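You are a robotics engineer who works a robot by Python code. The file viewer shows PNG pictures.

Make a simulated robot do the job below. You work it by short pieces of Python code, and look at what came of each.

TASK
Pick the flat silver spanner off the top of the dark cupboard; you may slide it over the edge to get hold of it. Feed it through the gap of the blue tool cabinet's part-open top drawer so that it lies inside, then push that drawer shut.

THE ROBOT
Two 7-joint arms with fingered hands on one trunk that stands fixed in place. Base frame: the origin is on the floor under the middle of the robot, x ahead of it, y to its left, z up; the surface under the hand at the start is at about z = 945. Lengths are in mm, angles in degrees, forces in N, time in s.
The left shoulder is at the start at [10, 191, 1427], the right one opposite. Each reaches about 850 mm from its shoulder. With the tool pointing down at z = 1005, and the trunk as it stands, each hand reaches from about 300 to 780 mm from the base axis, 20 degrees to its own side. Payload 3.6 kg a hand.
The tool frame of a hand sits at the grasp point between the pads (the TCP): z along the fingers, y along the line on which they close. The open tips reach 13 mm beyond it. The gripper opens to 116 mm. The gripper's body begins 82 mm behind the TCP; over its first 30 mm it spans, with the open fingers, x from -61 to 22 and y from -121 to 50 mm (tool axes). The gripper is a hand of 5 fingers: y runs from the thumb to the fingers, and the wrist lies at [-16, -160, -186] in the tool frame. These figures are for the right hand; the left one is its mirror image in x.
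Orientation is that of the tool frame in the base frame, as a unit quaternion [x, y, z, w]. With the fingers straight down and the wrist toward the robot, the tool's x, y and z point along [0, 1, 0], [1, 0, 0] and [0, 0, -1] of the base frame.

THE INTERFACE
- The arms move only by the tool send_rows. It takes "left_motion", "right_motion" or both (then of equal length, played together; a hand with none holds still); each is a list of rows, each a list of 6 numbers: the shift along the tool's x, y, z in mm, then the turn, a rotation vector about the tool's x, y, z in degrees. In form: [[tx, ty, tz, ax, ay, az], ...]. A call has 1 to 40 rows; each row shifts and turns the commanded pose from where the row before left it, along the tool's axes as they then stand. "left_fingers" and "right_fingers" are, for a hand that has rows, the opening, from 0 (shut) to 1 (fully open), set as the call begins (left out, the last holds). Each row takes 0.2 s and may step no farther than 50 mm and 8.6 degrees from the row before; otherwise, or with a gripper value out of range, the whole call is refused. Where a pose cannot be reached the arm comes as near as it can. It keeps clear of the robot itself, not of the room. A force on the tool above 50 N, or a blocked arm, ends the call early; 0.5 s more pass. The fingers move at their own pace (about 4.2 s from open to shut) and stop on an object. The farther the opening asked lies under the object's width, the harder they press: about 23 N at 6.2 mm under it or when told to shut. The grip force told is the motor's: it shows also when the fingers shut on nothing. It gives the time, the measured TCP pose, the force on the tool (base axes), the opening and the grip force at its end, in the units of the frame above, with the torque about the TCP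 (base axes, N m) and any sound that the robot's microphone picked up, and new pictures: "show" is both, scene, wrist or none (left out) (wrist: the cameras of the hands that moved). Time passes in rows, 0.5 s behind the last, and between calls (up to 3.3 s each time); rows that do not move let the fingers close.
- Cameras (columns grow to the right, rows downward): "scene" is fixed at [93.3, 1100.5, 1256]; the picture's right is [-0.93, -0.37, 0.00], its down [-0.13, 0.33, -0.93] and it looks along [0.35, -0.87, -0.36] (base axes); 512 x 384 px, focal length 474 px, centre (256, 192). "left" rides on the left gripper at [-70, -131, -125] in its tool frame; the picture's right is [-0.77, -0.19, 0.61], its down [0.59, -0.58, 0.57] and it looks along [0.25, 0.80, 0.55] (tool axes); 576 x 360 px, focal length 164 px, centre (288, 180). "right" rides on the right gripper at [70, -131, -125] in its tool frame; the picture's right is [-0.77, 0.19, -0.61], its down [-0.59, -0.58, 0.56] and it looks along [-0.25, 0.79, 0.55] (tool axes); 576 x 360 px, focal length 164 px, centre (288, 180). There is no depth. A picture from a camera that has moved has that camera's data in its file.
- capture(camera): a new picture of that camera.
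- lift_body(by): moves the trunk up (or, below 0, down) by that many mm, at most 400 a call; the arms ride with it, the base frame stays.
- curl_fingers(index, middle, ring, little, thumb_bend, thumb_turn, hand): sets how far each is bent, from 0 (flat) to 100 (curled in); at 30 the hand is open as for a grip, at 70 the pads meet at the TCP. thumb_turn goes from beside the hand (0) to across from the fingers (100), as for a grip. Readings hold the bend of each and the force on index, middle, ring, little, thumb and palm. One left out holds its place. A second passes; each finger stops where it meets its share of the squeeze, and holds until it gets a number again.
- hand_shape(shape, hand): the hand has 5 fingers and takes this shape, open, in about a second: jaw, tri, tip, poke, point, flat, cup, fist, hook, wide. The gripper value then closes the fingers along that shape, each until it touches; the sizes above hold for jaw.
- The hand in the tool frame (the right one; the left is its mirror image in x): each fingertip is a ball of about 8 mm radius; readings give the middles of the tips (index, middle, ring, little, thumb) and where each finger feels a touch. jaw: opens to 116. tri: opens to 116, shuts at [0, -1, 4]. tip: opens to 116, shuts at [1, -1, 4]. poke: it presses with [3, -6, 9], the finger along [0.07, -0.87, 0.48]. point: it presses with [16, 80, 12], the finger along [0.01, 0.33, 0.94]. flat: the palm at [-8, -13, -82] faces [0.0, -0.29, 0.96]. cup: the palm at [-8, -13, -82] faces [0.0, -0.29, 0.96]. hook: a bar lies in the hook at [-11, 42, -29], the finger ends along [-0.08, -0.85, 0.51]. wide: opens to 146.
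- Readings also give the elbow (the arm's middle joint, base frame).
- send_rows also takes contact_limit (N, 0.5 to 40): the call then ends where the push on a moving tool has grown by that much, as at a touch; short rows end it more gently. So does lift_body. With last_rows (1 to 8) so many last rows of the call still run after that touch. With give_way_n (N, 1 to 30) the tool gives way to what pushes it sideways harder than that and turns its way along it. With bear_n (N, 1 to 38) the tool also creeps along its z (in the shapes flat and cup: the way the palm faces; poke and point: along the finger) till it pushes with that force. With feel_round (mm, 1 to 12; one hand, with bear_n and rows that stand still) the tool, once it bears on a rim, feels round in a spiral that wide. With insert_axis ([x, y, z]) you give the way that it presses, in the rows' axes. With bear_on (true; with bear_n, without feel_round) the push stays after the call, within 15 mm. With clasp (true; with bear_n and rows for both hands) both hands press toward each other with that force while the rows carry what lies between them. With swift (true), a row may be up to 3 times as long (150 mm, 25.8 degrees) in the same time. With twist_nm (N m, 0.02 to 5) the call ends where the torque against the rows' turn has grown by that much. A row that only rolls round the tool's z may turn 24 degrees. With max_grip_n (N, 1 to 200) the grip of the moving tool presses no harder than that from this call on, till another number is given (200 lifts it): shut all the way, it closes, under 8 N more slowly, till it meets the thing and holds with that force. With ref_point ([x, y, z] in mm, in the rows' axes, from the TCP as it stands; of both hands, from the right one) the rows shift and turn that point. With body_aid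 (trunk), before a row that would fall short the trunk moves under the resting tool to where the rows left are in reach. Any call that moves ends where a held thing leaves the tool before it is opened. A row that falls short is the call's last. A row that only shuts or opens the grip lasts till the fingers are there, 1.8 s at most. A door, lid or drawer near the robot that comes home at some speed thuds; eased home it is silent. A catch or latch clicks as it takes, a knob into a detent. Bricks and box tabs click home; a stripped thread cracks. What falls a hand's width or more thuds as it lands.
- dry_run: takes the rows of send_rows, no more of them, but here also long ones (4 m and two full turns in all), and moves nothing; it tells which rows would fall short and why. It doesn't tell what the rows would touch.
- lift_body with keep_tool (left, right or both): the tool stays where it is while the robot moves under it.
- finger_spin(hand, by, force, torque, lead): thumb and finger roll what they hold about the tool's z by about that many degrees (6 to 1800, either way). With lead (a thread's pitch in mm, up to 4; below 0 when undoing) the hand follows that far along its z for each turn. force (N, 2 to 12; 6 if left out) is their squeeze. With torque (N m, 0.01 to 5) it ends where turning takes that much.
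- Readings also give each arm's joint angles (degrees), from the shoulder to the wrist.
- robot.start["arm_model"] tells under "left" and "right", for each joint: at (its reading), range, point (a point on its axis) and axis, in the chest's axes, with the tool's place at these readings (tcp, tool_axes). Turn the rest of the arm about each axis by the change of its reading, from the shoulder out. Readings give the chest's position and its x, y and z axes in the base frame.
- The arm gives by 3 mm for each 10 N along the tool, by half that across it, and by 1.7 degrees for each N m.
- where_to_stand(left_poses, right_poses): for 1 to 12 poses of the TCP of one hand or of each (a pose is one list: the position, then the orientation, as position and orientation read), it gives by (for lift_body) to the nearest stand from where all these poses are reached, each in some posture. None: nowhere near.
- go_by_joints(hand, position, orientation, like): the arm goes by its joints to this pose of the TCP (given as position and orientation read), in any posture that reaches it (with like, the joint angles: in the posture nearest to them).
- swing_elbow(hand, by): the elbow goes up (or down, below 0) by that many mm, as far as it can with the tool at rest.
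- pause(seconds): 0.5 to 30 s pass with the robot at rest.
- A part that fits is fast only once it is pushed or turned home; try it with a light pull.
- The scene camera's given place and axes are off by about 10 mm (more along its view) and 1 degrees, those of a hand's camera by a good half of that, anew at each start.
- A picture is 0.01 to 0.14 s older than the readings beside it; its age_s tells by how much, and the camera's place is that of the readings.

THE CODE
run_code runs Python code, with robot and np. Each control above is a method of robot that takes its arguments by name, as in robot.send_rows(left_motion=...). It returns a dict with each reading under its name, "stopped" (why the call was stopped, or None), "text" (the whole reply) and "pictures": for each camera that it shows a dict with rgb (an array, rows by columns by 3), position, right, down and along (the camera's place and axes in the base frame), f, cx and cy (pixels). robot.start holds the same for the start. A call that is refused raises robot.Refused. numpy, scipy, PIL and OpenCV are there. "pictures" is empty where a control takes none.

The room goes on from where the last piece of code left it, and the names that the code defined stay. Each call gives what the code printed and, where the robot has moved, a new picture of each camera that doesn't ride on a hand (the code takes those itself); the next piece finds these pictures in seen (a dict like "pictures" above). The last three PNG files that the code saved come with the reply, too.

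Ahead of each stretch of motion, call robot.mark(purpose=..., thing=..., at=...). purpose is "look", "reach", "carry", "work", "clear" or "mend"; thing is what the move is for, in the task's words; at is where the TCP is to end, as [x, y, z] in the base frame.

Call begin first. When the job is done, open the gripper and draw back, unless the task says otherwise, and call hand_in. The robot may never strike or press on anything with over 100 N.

Request:
begin()

```text
The code runs in /workdir/runs/start0.
clock: 0.0
left_position: [321.6, 334.3, 1127.6]
left_orientation: [0.707, 0.708, -0.001, 0.0]
left_force: [-0.1, 0.5, -0.7]
left_torque: [-0.01, 0.01, -0.01]
left_gripper_width: 116.1
left_grasp_force: 0.0
left_shape: jaw
left_bend: [30.0, 30.0, 30.0, 30.0, 30.0, 98.0]
left_finger forces: [0.1, 0.1, 0.0, 0.0, 0.0, 0.0]
left_fingertips: [[-9.4, 65.9, 5.6], [10.2, 65.5, 5.0], [27.9, 65.5, -0.1], [43.9, 65.8, -20.3], [-0.3, -66.8, 4.7]]
left_joint angles: [-35.7, 53.4, 19.2, 143.3, 38.3, -56.4, 27.6]
left_elbow: [-111.5, 436.9, 1278.3]
right_position: [594.1, -77.0, 1171.3]
right_orientation: [0.707, 0.707, 0.0, 0.001]
right_force: [0.6, -0.4, -0.4]
right_torque: [0.02, -0.01, 0.01]
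right_gripper_width: 115.9
right_grasp_force: 0.0
right_shape: jaw
right_bend: [30.0, 30.0, 30.0, 30.0, 30.0, 98.0]
right_finger forces: [0.1, 0.0, 0.0, 0.1, 0.1, 0.1]
right_fingertips: [[9.1, 66.6, 4.8], [-10.0, 64.9, 5.1], [-28.2, 65.5, 0.2], [-44.3, 66.0, -20.3], [0.4, -66.7, 3.3]]
right_joint angles: [35.3, 9.1, -13.7, 103.7, 0.1, -89.2, 24.3]
right_elbow: [233.9, -213.8, 1185.7]
trunk travel left (down, up): [-615.0, 147.0]
chest position: [2.9, -0.8, 1422.6]
chest axes: [[1.0, -0.0002, -0.006], [0.0002, 1.0, -0.0002], [0.006, 0.0002, 1.0]]
at 0 s; pictures: scene
```

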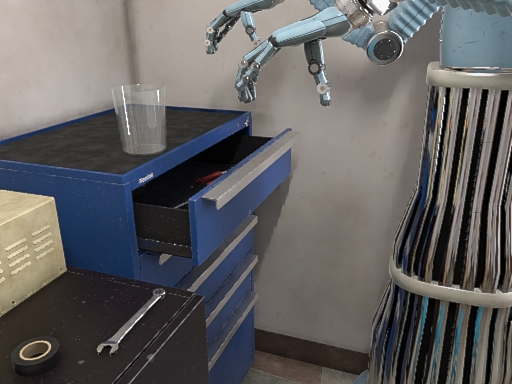

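```python
from PIL import Image
import json
print(robot.start.keys())
def save(p,name,s=2):
    im=Image.fromarray(p['rgb']); im=im.resize((im.width*s,im.height*s),Image.LANCZOS); im.save(name)
P={}
for c in ['scene','left','right']:
    r=robot.capture(camera=c)
    p=r['pictures'][c]; P[c]=p
    print(c,{k:v for k,v in p.items() if k!='rgb'})
    save(p,f'{c}0.png',3 if c=='scene' else 2)
print(robot.start['arm_model'])
```

```text
dict_keys(['stopped', 'text', 'clock', 'left_position', 'left_orientation', 'left_force', 'left_torque', 'left_gripper_width', 'left_grasp_force', 'left_shape', 'left_bend', 'left_finger forces', 'left_fingertips', 'left_joint angles', 'left_elbow', 'right_position', 'right_orientation', 'right_force', 'right_torque', 'right_gripper_width', 'right_grasp_force', 'right_shape', 'right_bend', 'right_finger forces', 'right_fingertips', 'right_joint angles', 'right_elbow', 'trunk travel left (down, up)', 'chest position', 'chest axes', 'pictures', 'arm_model'])
scene {'position': array([  93.3, 1100.5, 1256. ]), 'right': array([-0.9287, -0.3708,  0.    ]), 'down': array([-0.1322,  0.3311, -0.9343]), 'along': array([ 0.3464, -0.8677, -0.3565]), 'f': 473.9, 'cx': 256.0, 'cy': 192.0, 'age_s': 0.104}
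left {'position': array([ 189.4,  264. , 1253.2]), 'right': array([-0.1866, -0.77  , -0.6101]), 'down': array([-0.5765,  0.5887, -0.5666]), 'along': array([ 0.7955,  0.246 , -0.5538]), 'f': 164.1, 'cx': 288.0, 'cy': 180.0, 'age_s': 0.076}
right {'position': array([ 461. ,   -8. , 1298.2]), 'right': array([ 0.1868, -0.7687,  0.6117]), 'down': array([-0.5771, -0.5898, -0.5649]), 'along': array([ 0.795 , -0.2475, -0.5538]), 'f': 164.1, 'cx': 288.0, 'cy': 180.0, 'age_s': 0.093}
{'left': {'at': [-35.69, 53.37, 19.21, 143.27, 38.25, -56.44, 27.58], 'range': [[-66.0, 170.0], [-23.0, 147.0], [-147.0, 147.0], [2.0, 144.0], [-164.0, 164.0], [-115.0, 115.0], [-172.0, 172.0]], 'point': [[19.7, 124.3, 0.2], [8.0, 191.2, 3.8], [-36.0, 262.1, -38.5], [-113.2, 438.4, -145.8], [-17.5, 424.7, -143.6], [159.5, 349.1, -107.5], [200.6, 349.1, -144.0]], 'axis': [[0.0001, -0.9553, -0.2957], [0.8123, 0.1725, -0.5571], [0.4708, -0.7578, 0.4517], [-0.0578, -0.5374, -0.8413], [-0.9038, 0.386, -0.1845], [-0.3078, -0.8862, -0.3461], [-0.7472, 0.0, 0.6646]], 'slides': [False, False, False, False, False, False, False], 'tcp': [320.7, 332.9, -292.8], 'tool_axes': [[0.0002, 1.0, 0.0002], [1.0, -0.0002, 0.0061], [0.0061, 0.0002, -1.0]]}, 'right': {'at': [35.26, 9.1, -13.72, 103.68, 0.06, -89.18, 24.32], 'range': [[-66.0, 170.0], [-23.0, 147.0], [-147.0, 147.0], [2.0, 144.0], [-164.0, 164.0], [-115.0, 115.0], [-172.0, 172.0]], 'point': [[19.7, -124.9, 0.1], [31.4, -191.8, 3.6], [84.9, -201.6, -72.6], [232.3, -212.8, -235.9], [310.7, -175.1, -193.7], [431.5, -94.5, -62.3], [472.5, -94.5, -98.9]], 'axis': [[-0.0001, -0.9554, 0.2953], [-0.8164, -0.1705, -0.5517], [0.5717, -0.1043, -0.8138], [0.2725, -0.9114, 0.3083], [0.6167, 0.4114, 0.6711], [0.2733, -0.9114, 0.3076], [0.747, -0.0003, -0.6649]], 'slides': [False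, False, False, False, False, False, False], 'tcp': [592.6, -78.4, -247.7], 'tool_axes': [[0.0005, 1.0, 0.0], [1.0, -0.0005, 0.0057], [0.0057, 0.0, -1.0]]}}
at 0 s; pictures: scene0.png, left0.png, right0.png
```

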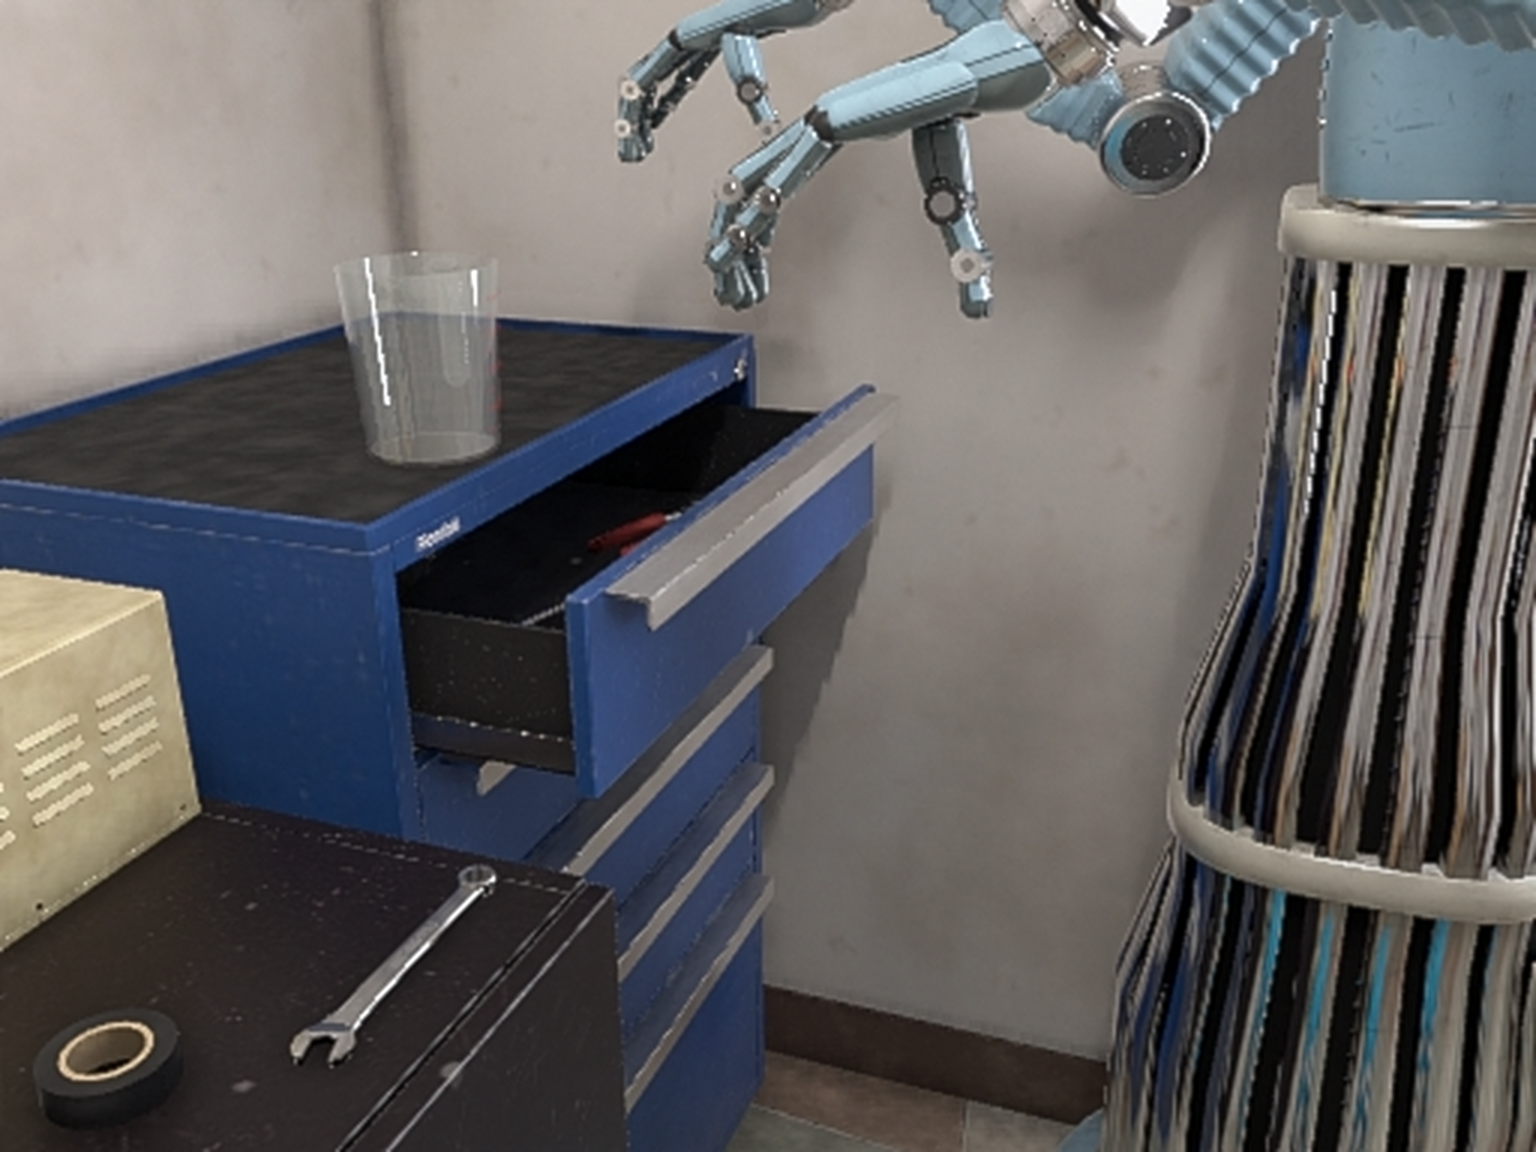

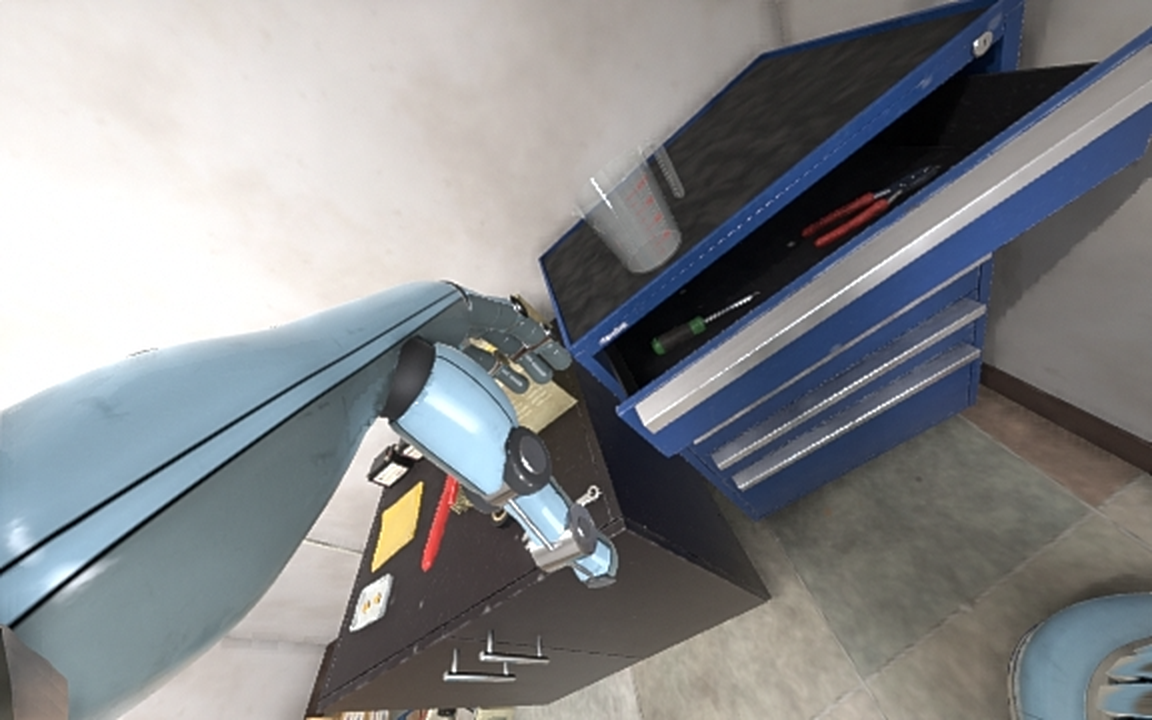

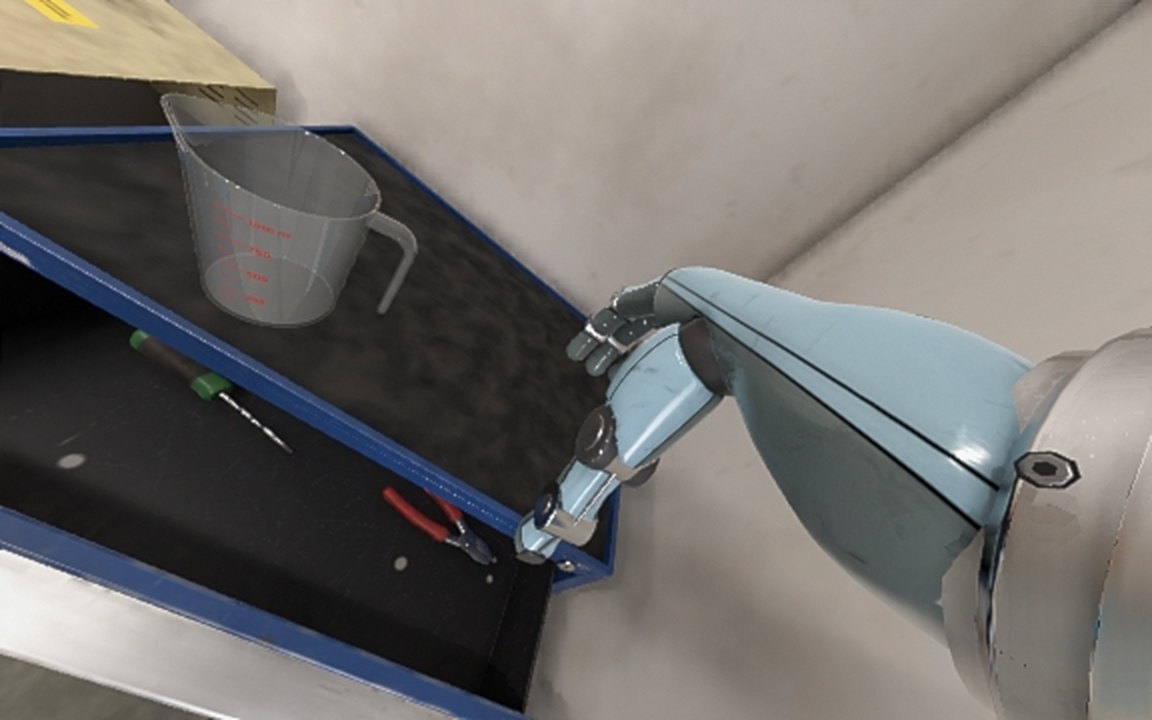

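```python
from PIL import ImageDraw
from scipy.spatial.transform import Rotation as Rot
np.set_printoptions(precision=1,suppress=True)
def ray(p,u,v):
    d=np.array(p['along'])+np.array(p['right'])*(u-p['cx'])/p['f']+np.array(p['down'])*(v-p['cy'])/p['f']
    return np.array(p['position'],float),d/np.linalg.norm(d)
def onz(p,u,v,z):
    o,d=ray(p,u,v); return o+d*(z-o[2])/d[2]
def proj(p,X):
    d=np.array(X,float)-p['position']; z=d@p['along']
    return np.array([p['cx']+p['f']*(d@p['right'])/z,p['cy']+p['f']*(d@p['down'])/z])
def tri(*obs):
    A=np.zeros((3,3));b=np.zeros(3)
    for p,u,v in obs:
        o,d=ray(p,u,v);M=np.eye(3)-np.outer(d,d);A+=M;b+=M@o
    X=np.linalg.solve(A,b)
    res=[np.linalg.norm((np.eye(3)-np.outer(ray(p,u,v)[1],ray(p,u,v)[1]))@(X-p['position'])) for p,u,v in obs]
    return X,np.array(res)
def crop(p,box,name,s=8,gain=1.0,step=10,gamma=1.0):
    x0,y0,x1,y1=box
    a=(np.clip((p['rgb'].astype(float)/255)**gamma*gain,0,1)*255).astype(np.uint8)
    im=Image.fromarray(a).crop(box).resize(((x1-x0)*s,(y1-y0)*s),Image.BICUBIC)
    d=ImageDraw.Draw(im)
    for x in range((x0+step-1)//step*step,x1,step):
        d.line([((x-x0)*s,0),((x-x0)*s,8)],fill=(255,255,0)); d.text(((x-x0)*s+2,8),str(x),fill=(255,255,0))
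        for y in range((y0+step-1)//step*step,y1,step):
            d.point([((x-x0)*s,(y-y0)*s)],fill=(0,255,0)); d.ellipse([(x-x0)*s-1,(y-y0)*s-1,(x-x0)*s+1,(y-y0)*s+1],fill=(0,255,0))
    for y in range((y0+step-1)//step*step,y1,step):
        d.line([(0,(y-y0)*s),(8,(y-y0)*s)],fill=(255,255,0)); d.text((10,(y-y0)*s-4),str(y),fill=(255,255,0))
    im.save(name)
crop(P['scene'],(70,260,230,384),'a.png',8,gamma=0.7)
crop(P['left'],(230,160,400,310),'b.png',8,gamma=0.7)
crop(P['scene'],(110,90,310,280),'c.png',6,gamma=0.7)
```

```text
at 0 s; pictures: a.png, b.png, c.png
```

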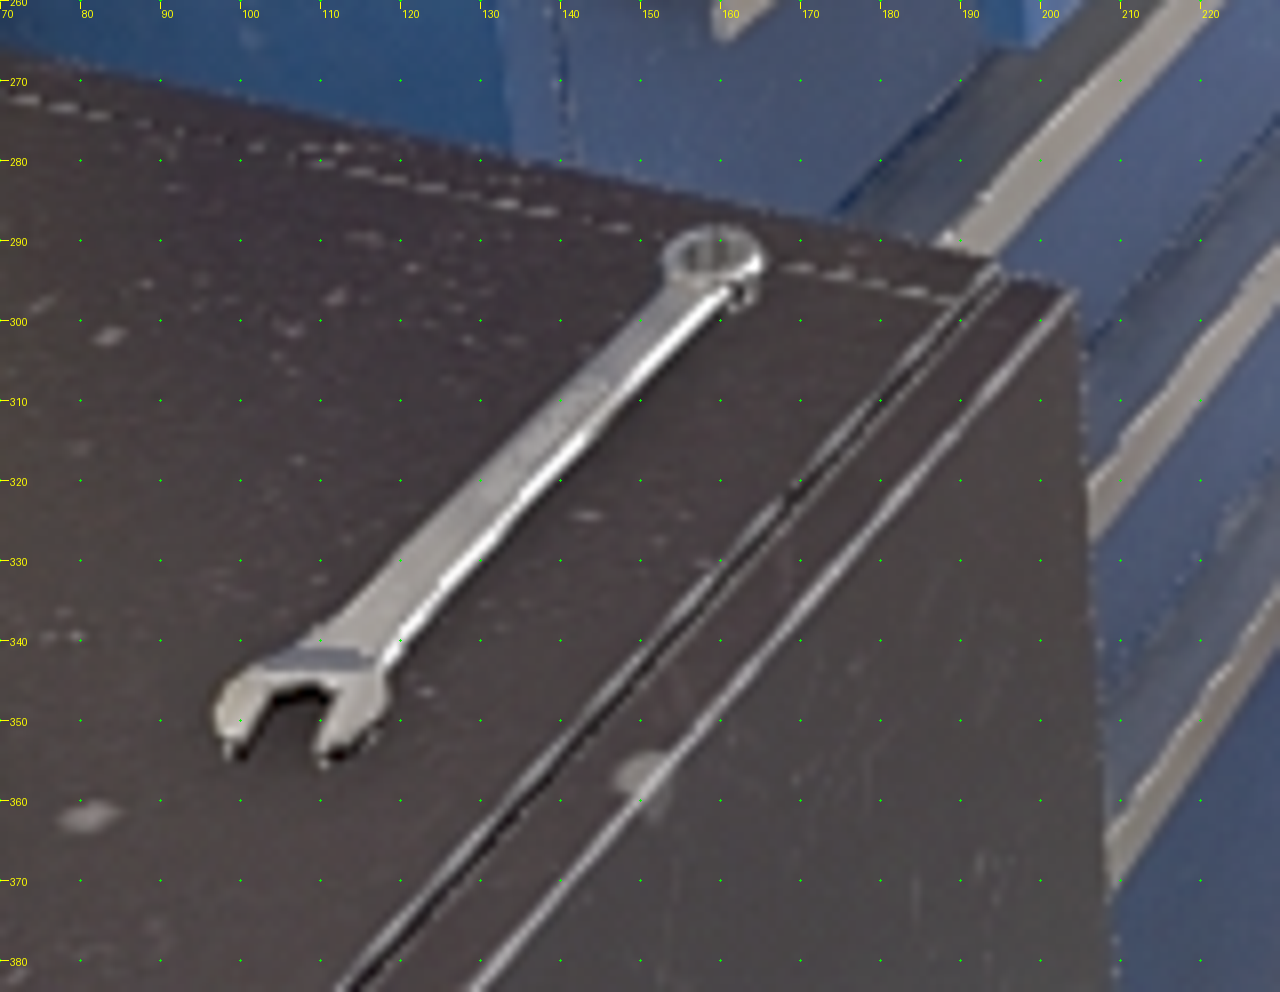

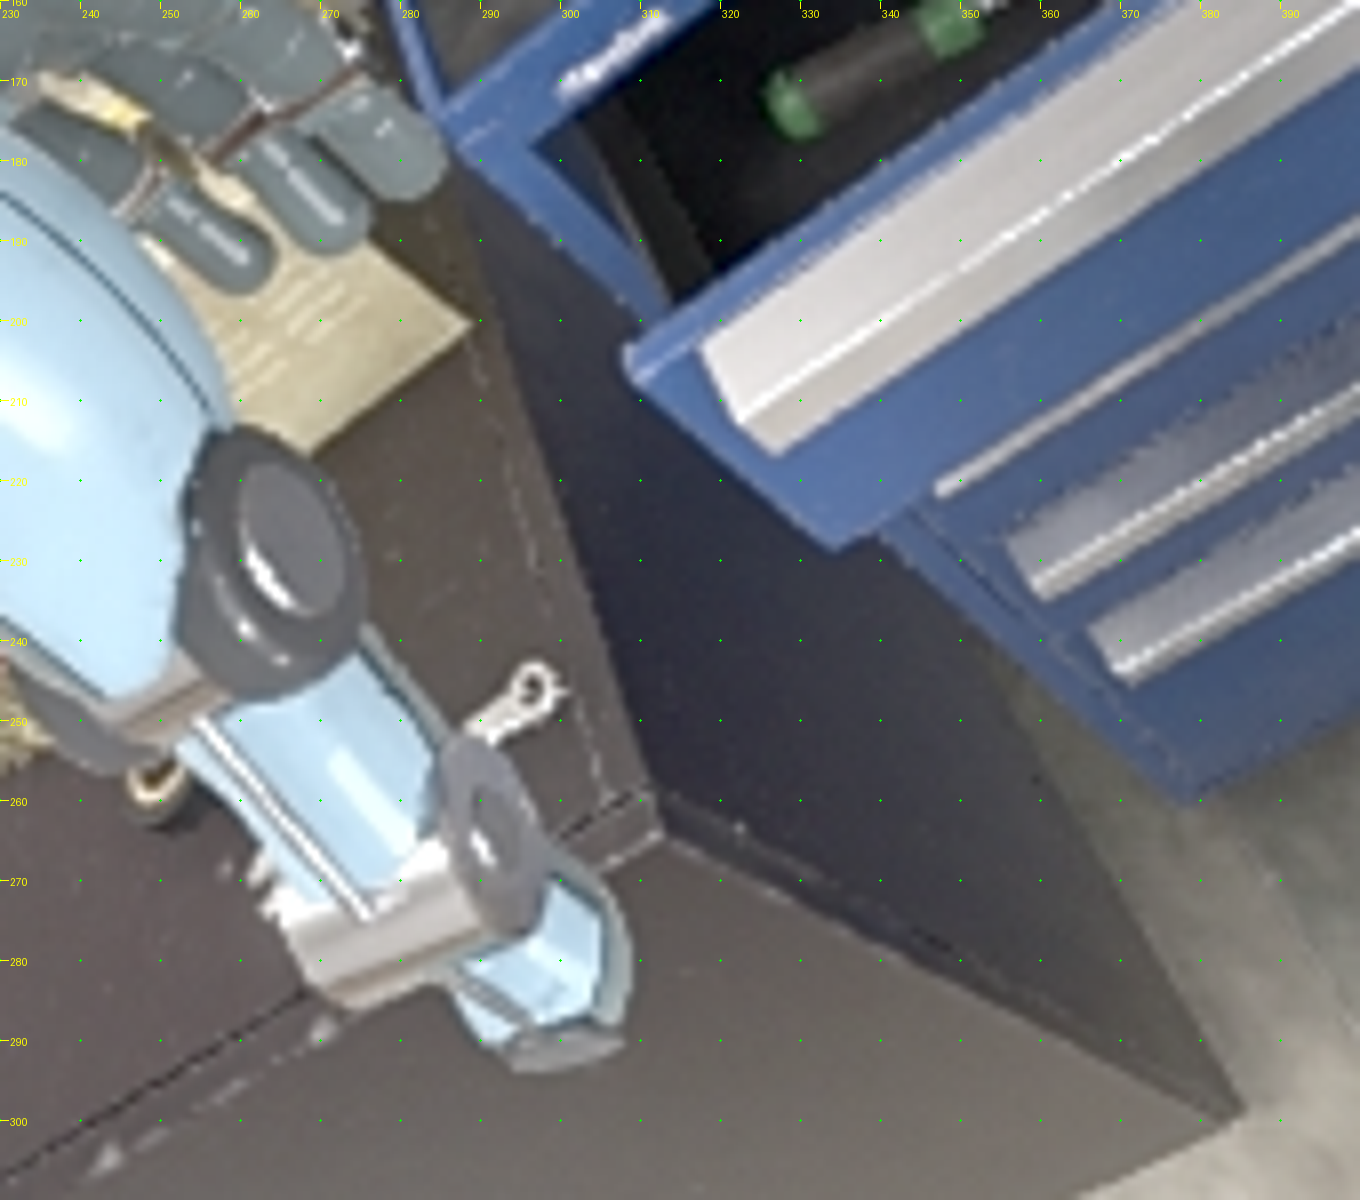

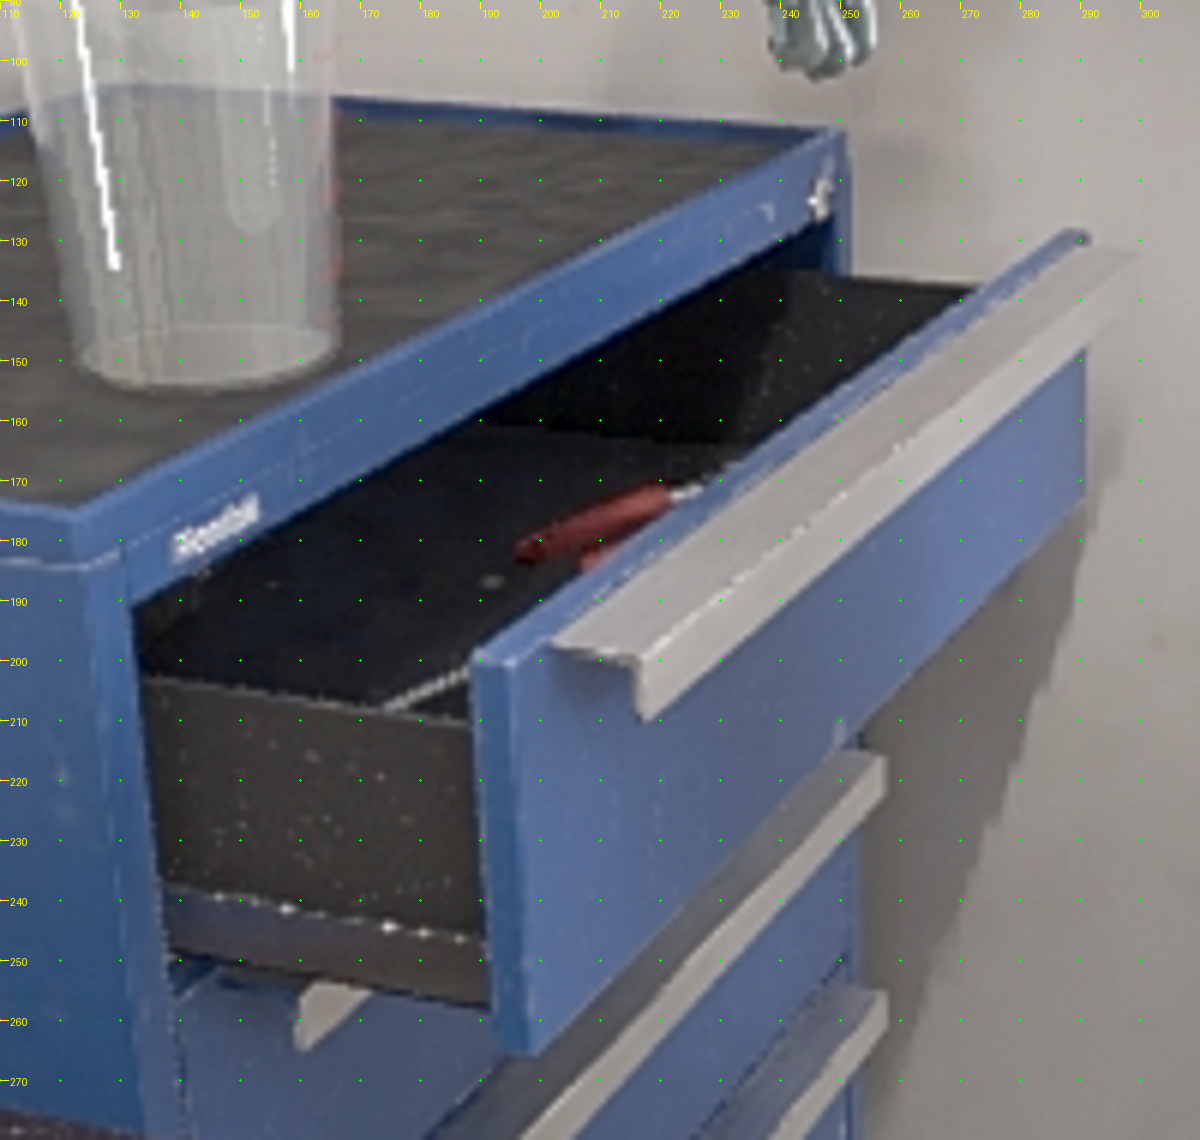

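```python
S,L,Rr=P['scene'],P['left'],P['right']
pts={'ring':((159,292),(296.5,246)),'cupcorner':((204,296.5),(312.7,264)),'cupcorner_top':((194.5,292.5),(311,259)),
'cabcorner':((122,176),(285.5,174.5)),'drawer_fl_top':((195,200.5),(309.5,207.5)),'drawer_fl_bot':((199,265.5),(334.5,229)),
'handle_l':((216.5,199.5),(322.5,213)),'handle_lb':((217.5,210),(327,217)),'handle_lroot':((202,197.5),(317.5,203)),
'tape':((35.5,350),(249,257.5)),'boxcorner':((67,270),(289,200.5)),'cabcornerR':((250.5,111.5),(503,-3)),'cabback':((130,104),(381,27))}
for k,(a,b) in pts.items():
    print(k,*tri((S,*a),(L,*b)))
print('floor',onz(L,385.5,299,0),onz(L,378,260.5,0))
crop(P['right'],(0,40,330,360),'a.png',4,gamma=0.6,step=20)
crop(P['left'],(290,0,576,230),'b.png',5,gamma=0.6,step=20)
crop(P['left'],(140,190,330,360),'c.png',7,gamma=0.7,step=10)
```

```text
ring [503.2 512.  801.9] [5.4 5.4]
cupcorner [431.4 480.  790.1] [7.4 7.4]
cupcorner_top [448.1 480.1 792.8] [9.3 9.3]
cabcorner [649.3 397.7 959.6] [1.7 1.7]
drawer_fl_top [502.4 376.4 921.2] [4.2 4.2]
drawer_fl_bot [499.2 373.2 780. ] [7.2 7.2]
handle_l [467.9 351.2 917.5] [6.6 6.6]
handle_lb [466.6 350.4 895.7] [6.9 6.9]
handle_lroot [501.6 350.7 918.3] [3.8 3.8]
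tape [562.  722.6 820.1] [7.1 7.1]
boxcorner [723.2 496.3 791.3] [1.8 1.8]
cabcornerR [ 683.5 -325.4  951.5] [2.7 2.7]
cabback [1150.2 -316.5  952.7] [9.4 9.4]
floor [441.1 467.4   0. ] [630.3 384.9   0. ]
at 0 s; pictures: a.png, b.png, c.png
```

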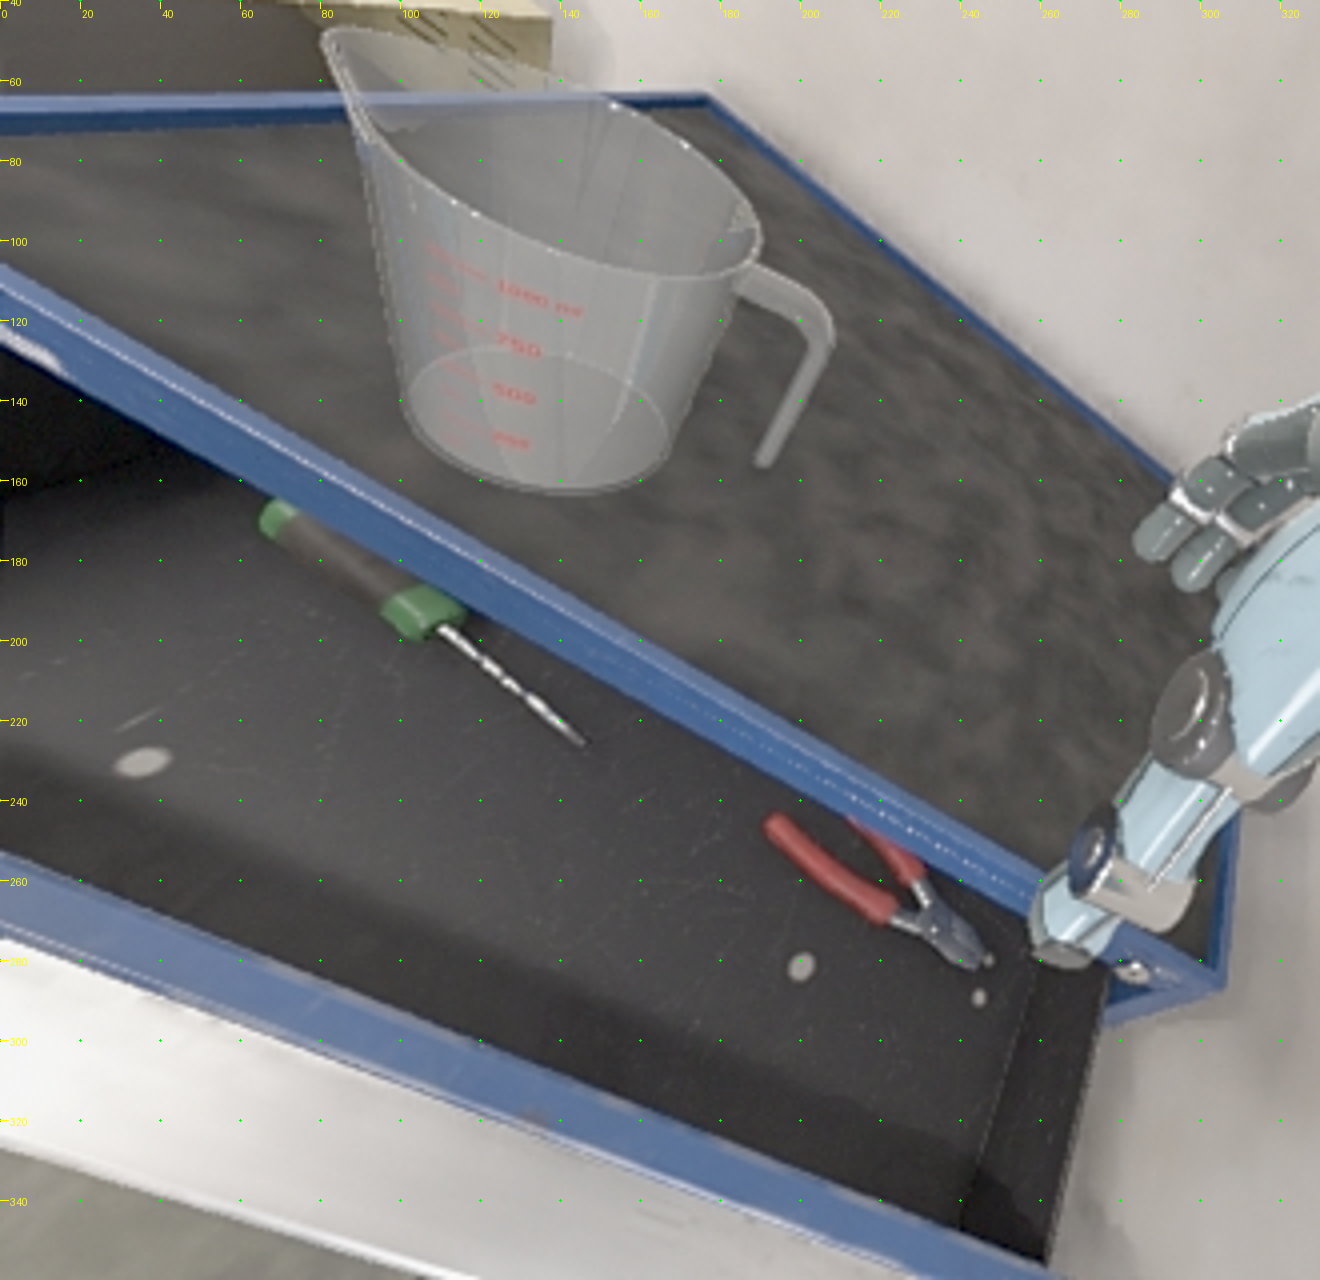

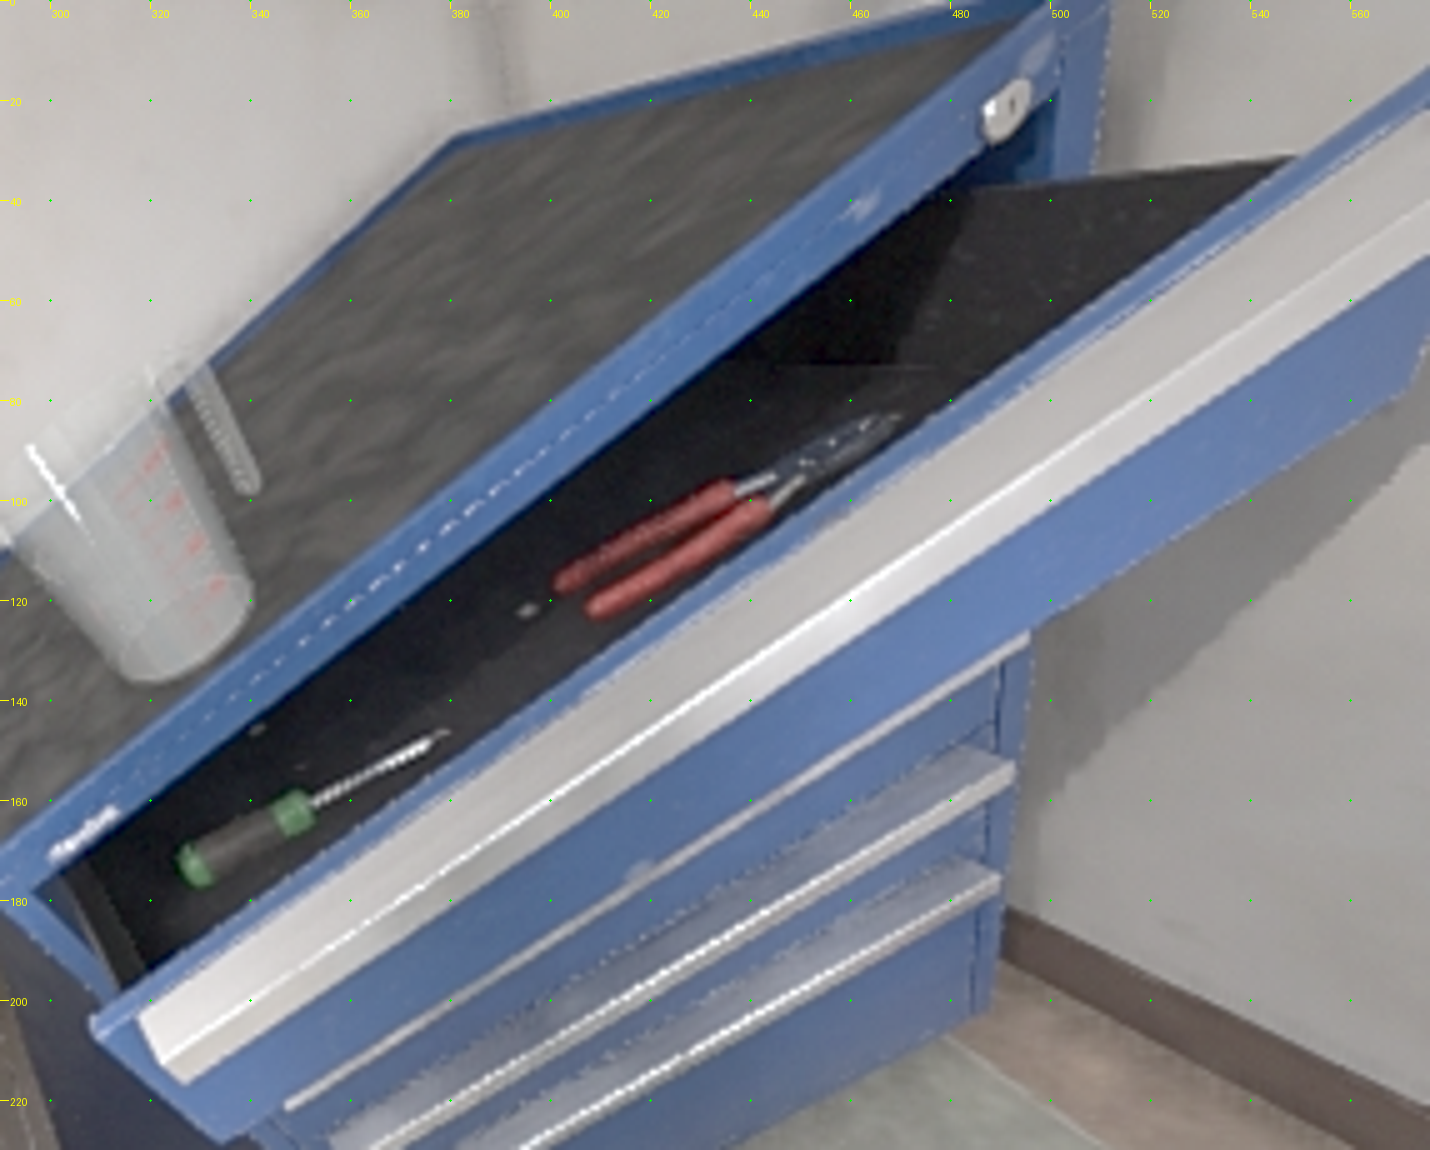

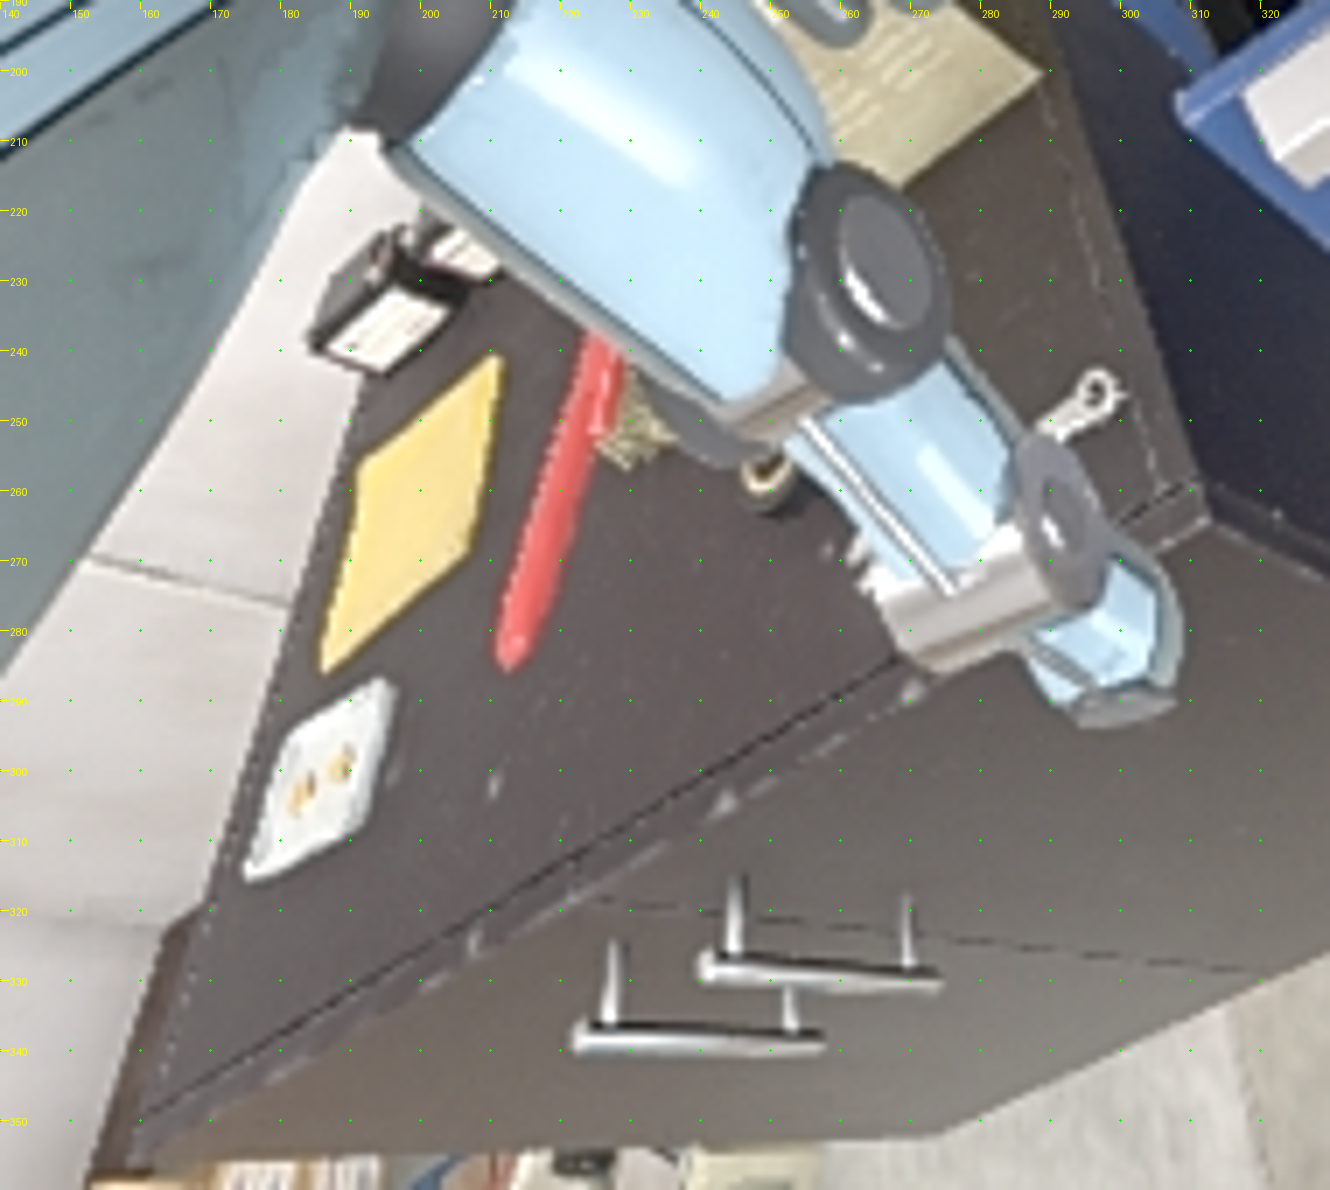

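```python
st=robot.start
def pose(r,h): return np.array(r[h+'_position'],float),Rot.from_quat(r[h+'_orientation']).as_matrix()
def tips(r,h):
    p,R=pose(r,h); return p+np.array(r[h+'_fingertips'])@R.T
for h in ['left','right']:
    print(h,'scene',[proj(S,t) for t in tips(st,h)])
    print(h,'own',[proj(P[h],t) for t in tips(st,h)])
crop(S,(195,0,400,115),'a.png',7,step=10)
crop(Rr,(240,120,380,300),'b.png',7,step=10,gamma=0.7)
crop(S,(0,80,260,384),'c.png',4,step=20,gamma=0.7)
```

```text
left scene [array([264.3,  93.8]), array([260.4,  95.3]), array([256.5,  93.8]), array([252.7,  82.7]), array([338.8,  98.9])]
left own [array([285.4, 177.4]), array([275.4, 185. ]), array([264.5, 189.9]), array([247.2, 188.7]), array([303.6, 269.7])]
right scene [array([220.3,  47.7]), array([224. ,  47.3]), array([226.6,  45. ]), array([228.8,  36.6]), array([269.1,  48.3])]
right own [array([289.9, 176.3]), array([299.2, 184.5]), array([310.2, 189.4]), array([327.6, 188.1]), array([271.2, 267.6])]
at 0 s; pictures: a.png, b.png, c.png
```

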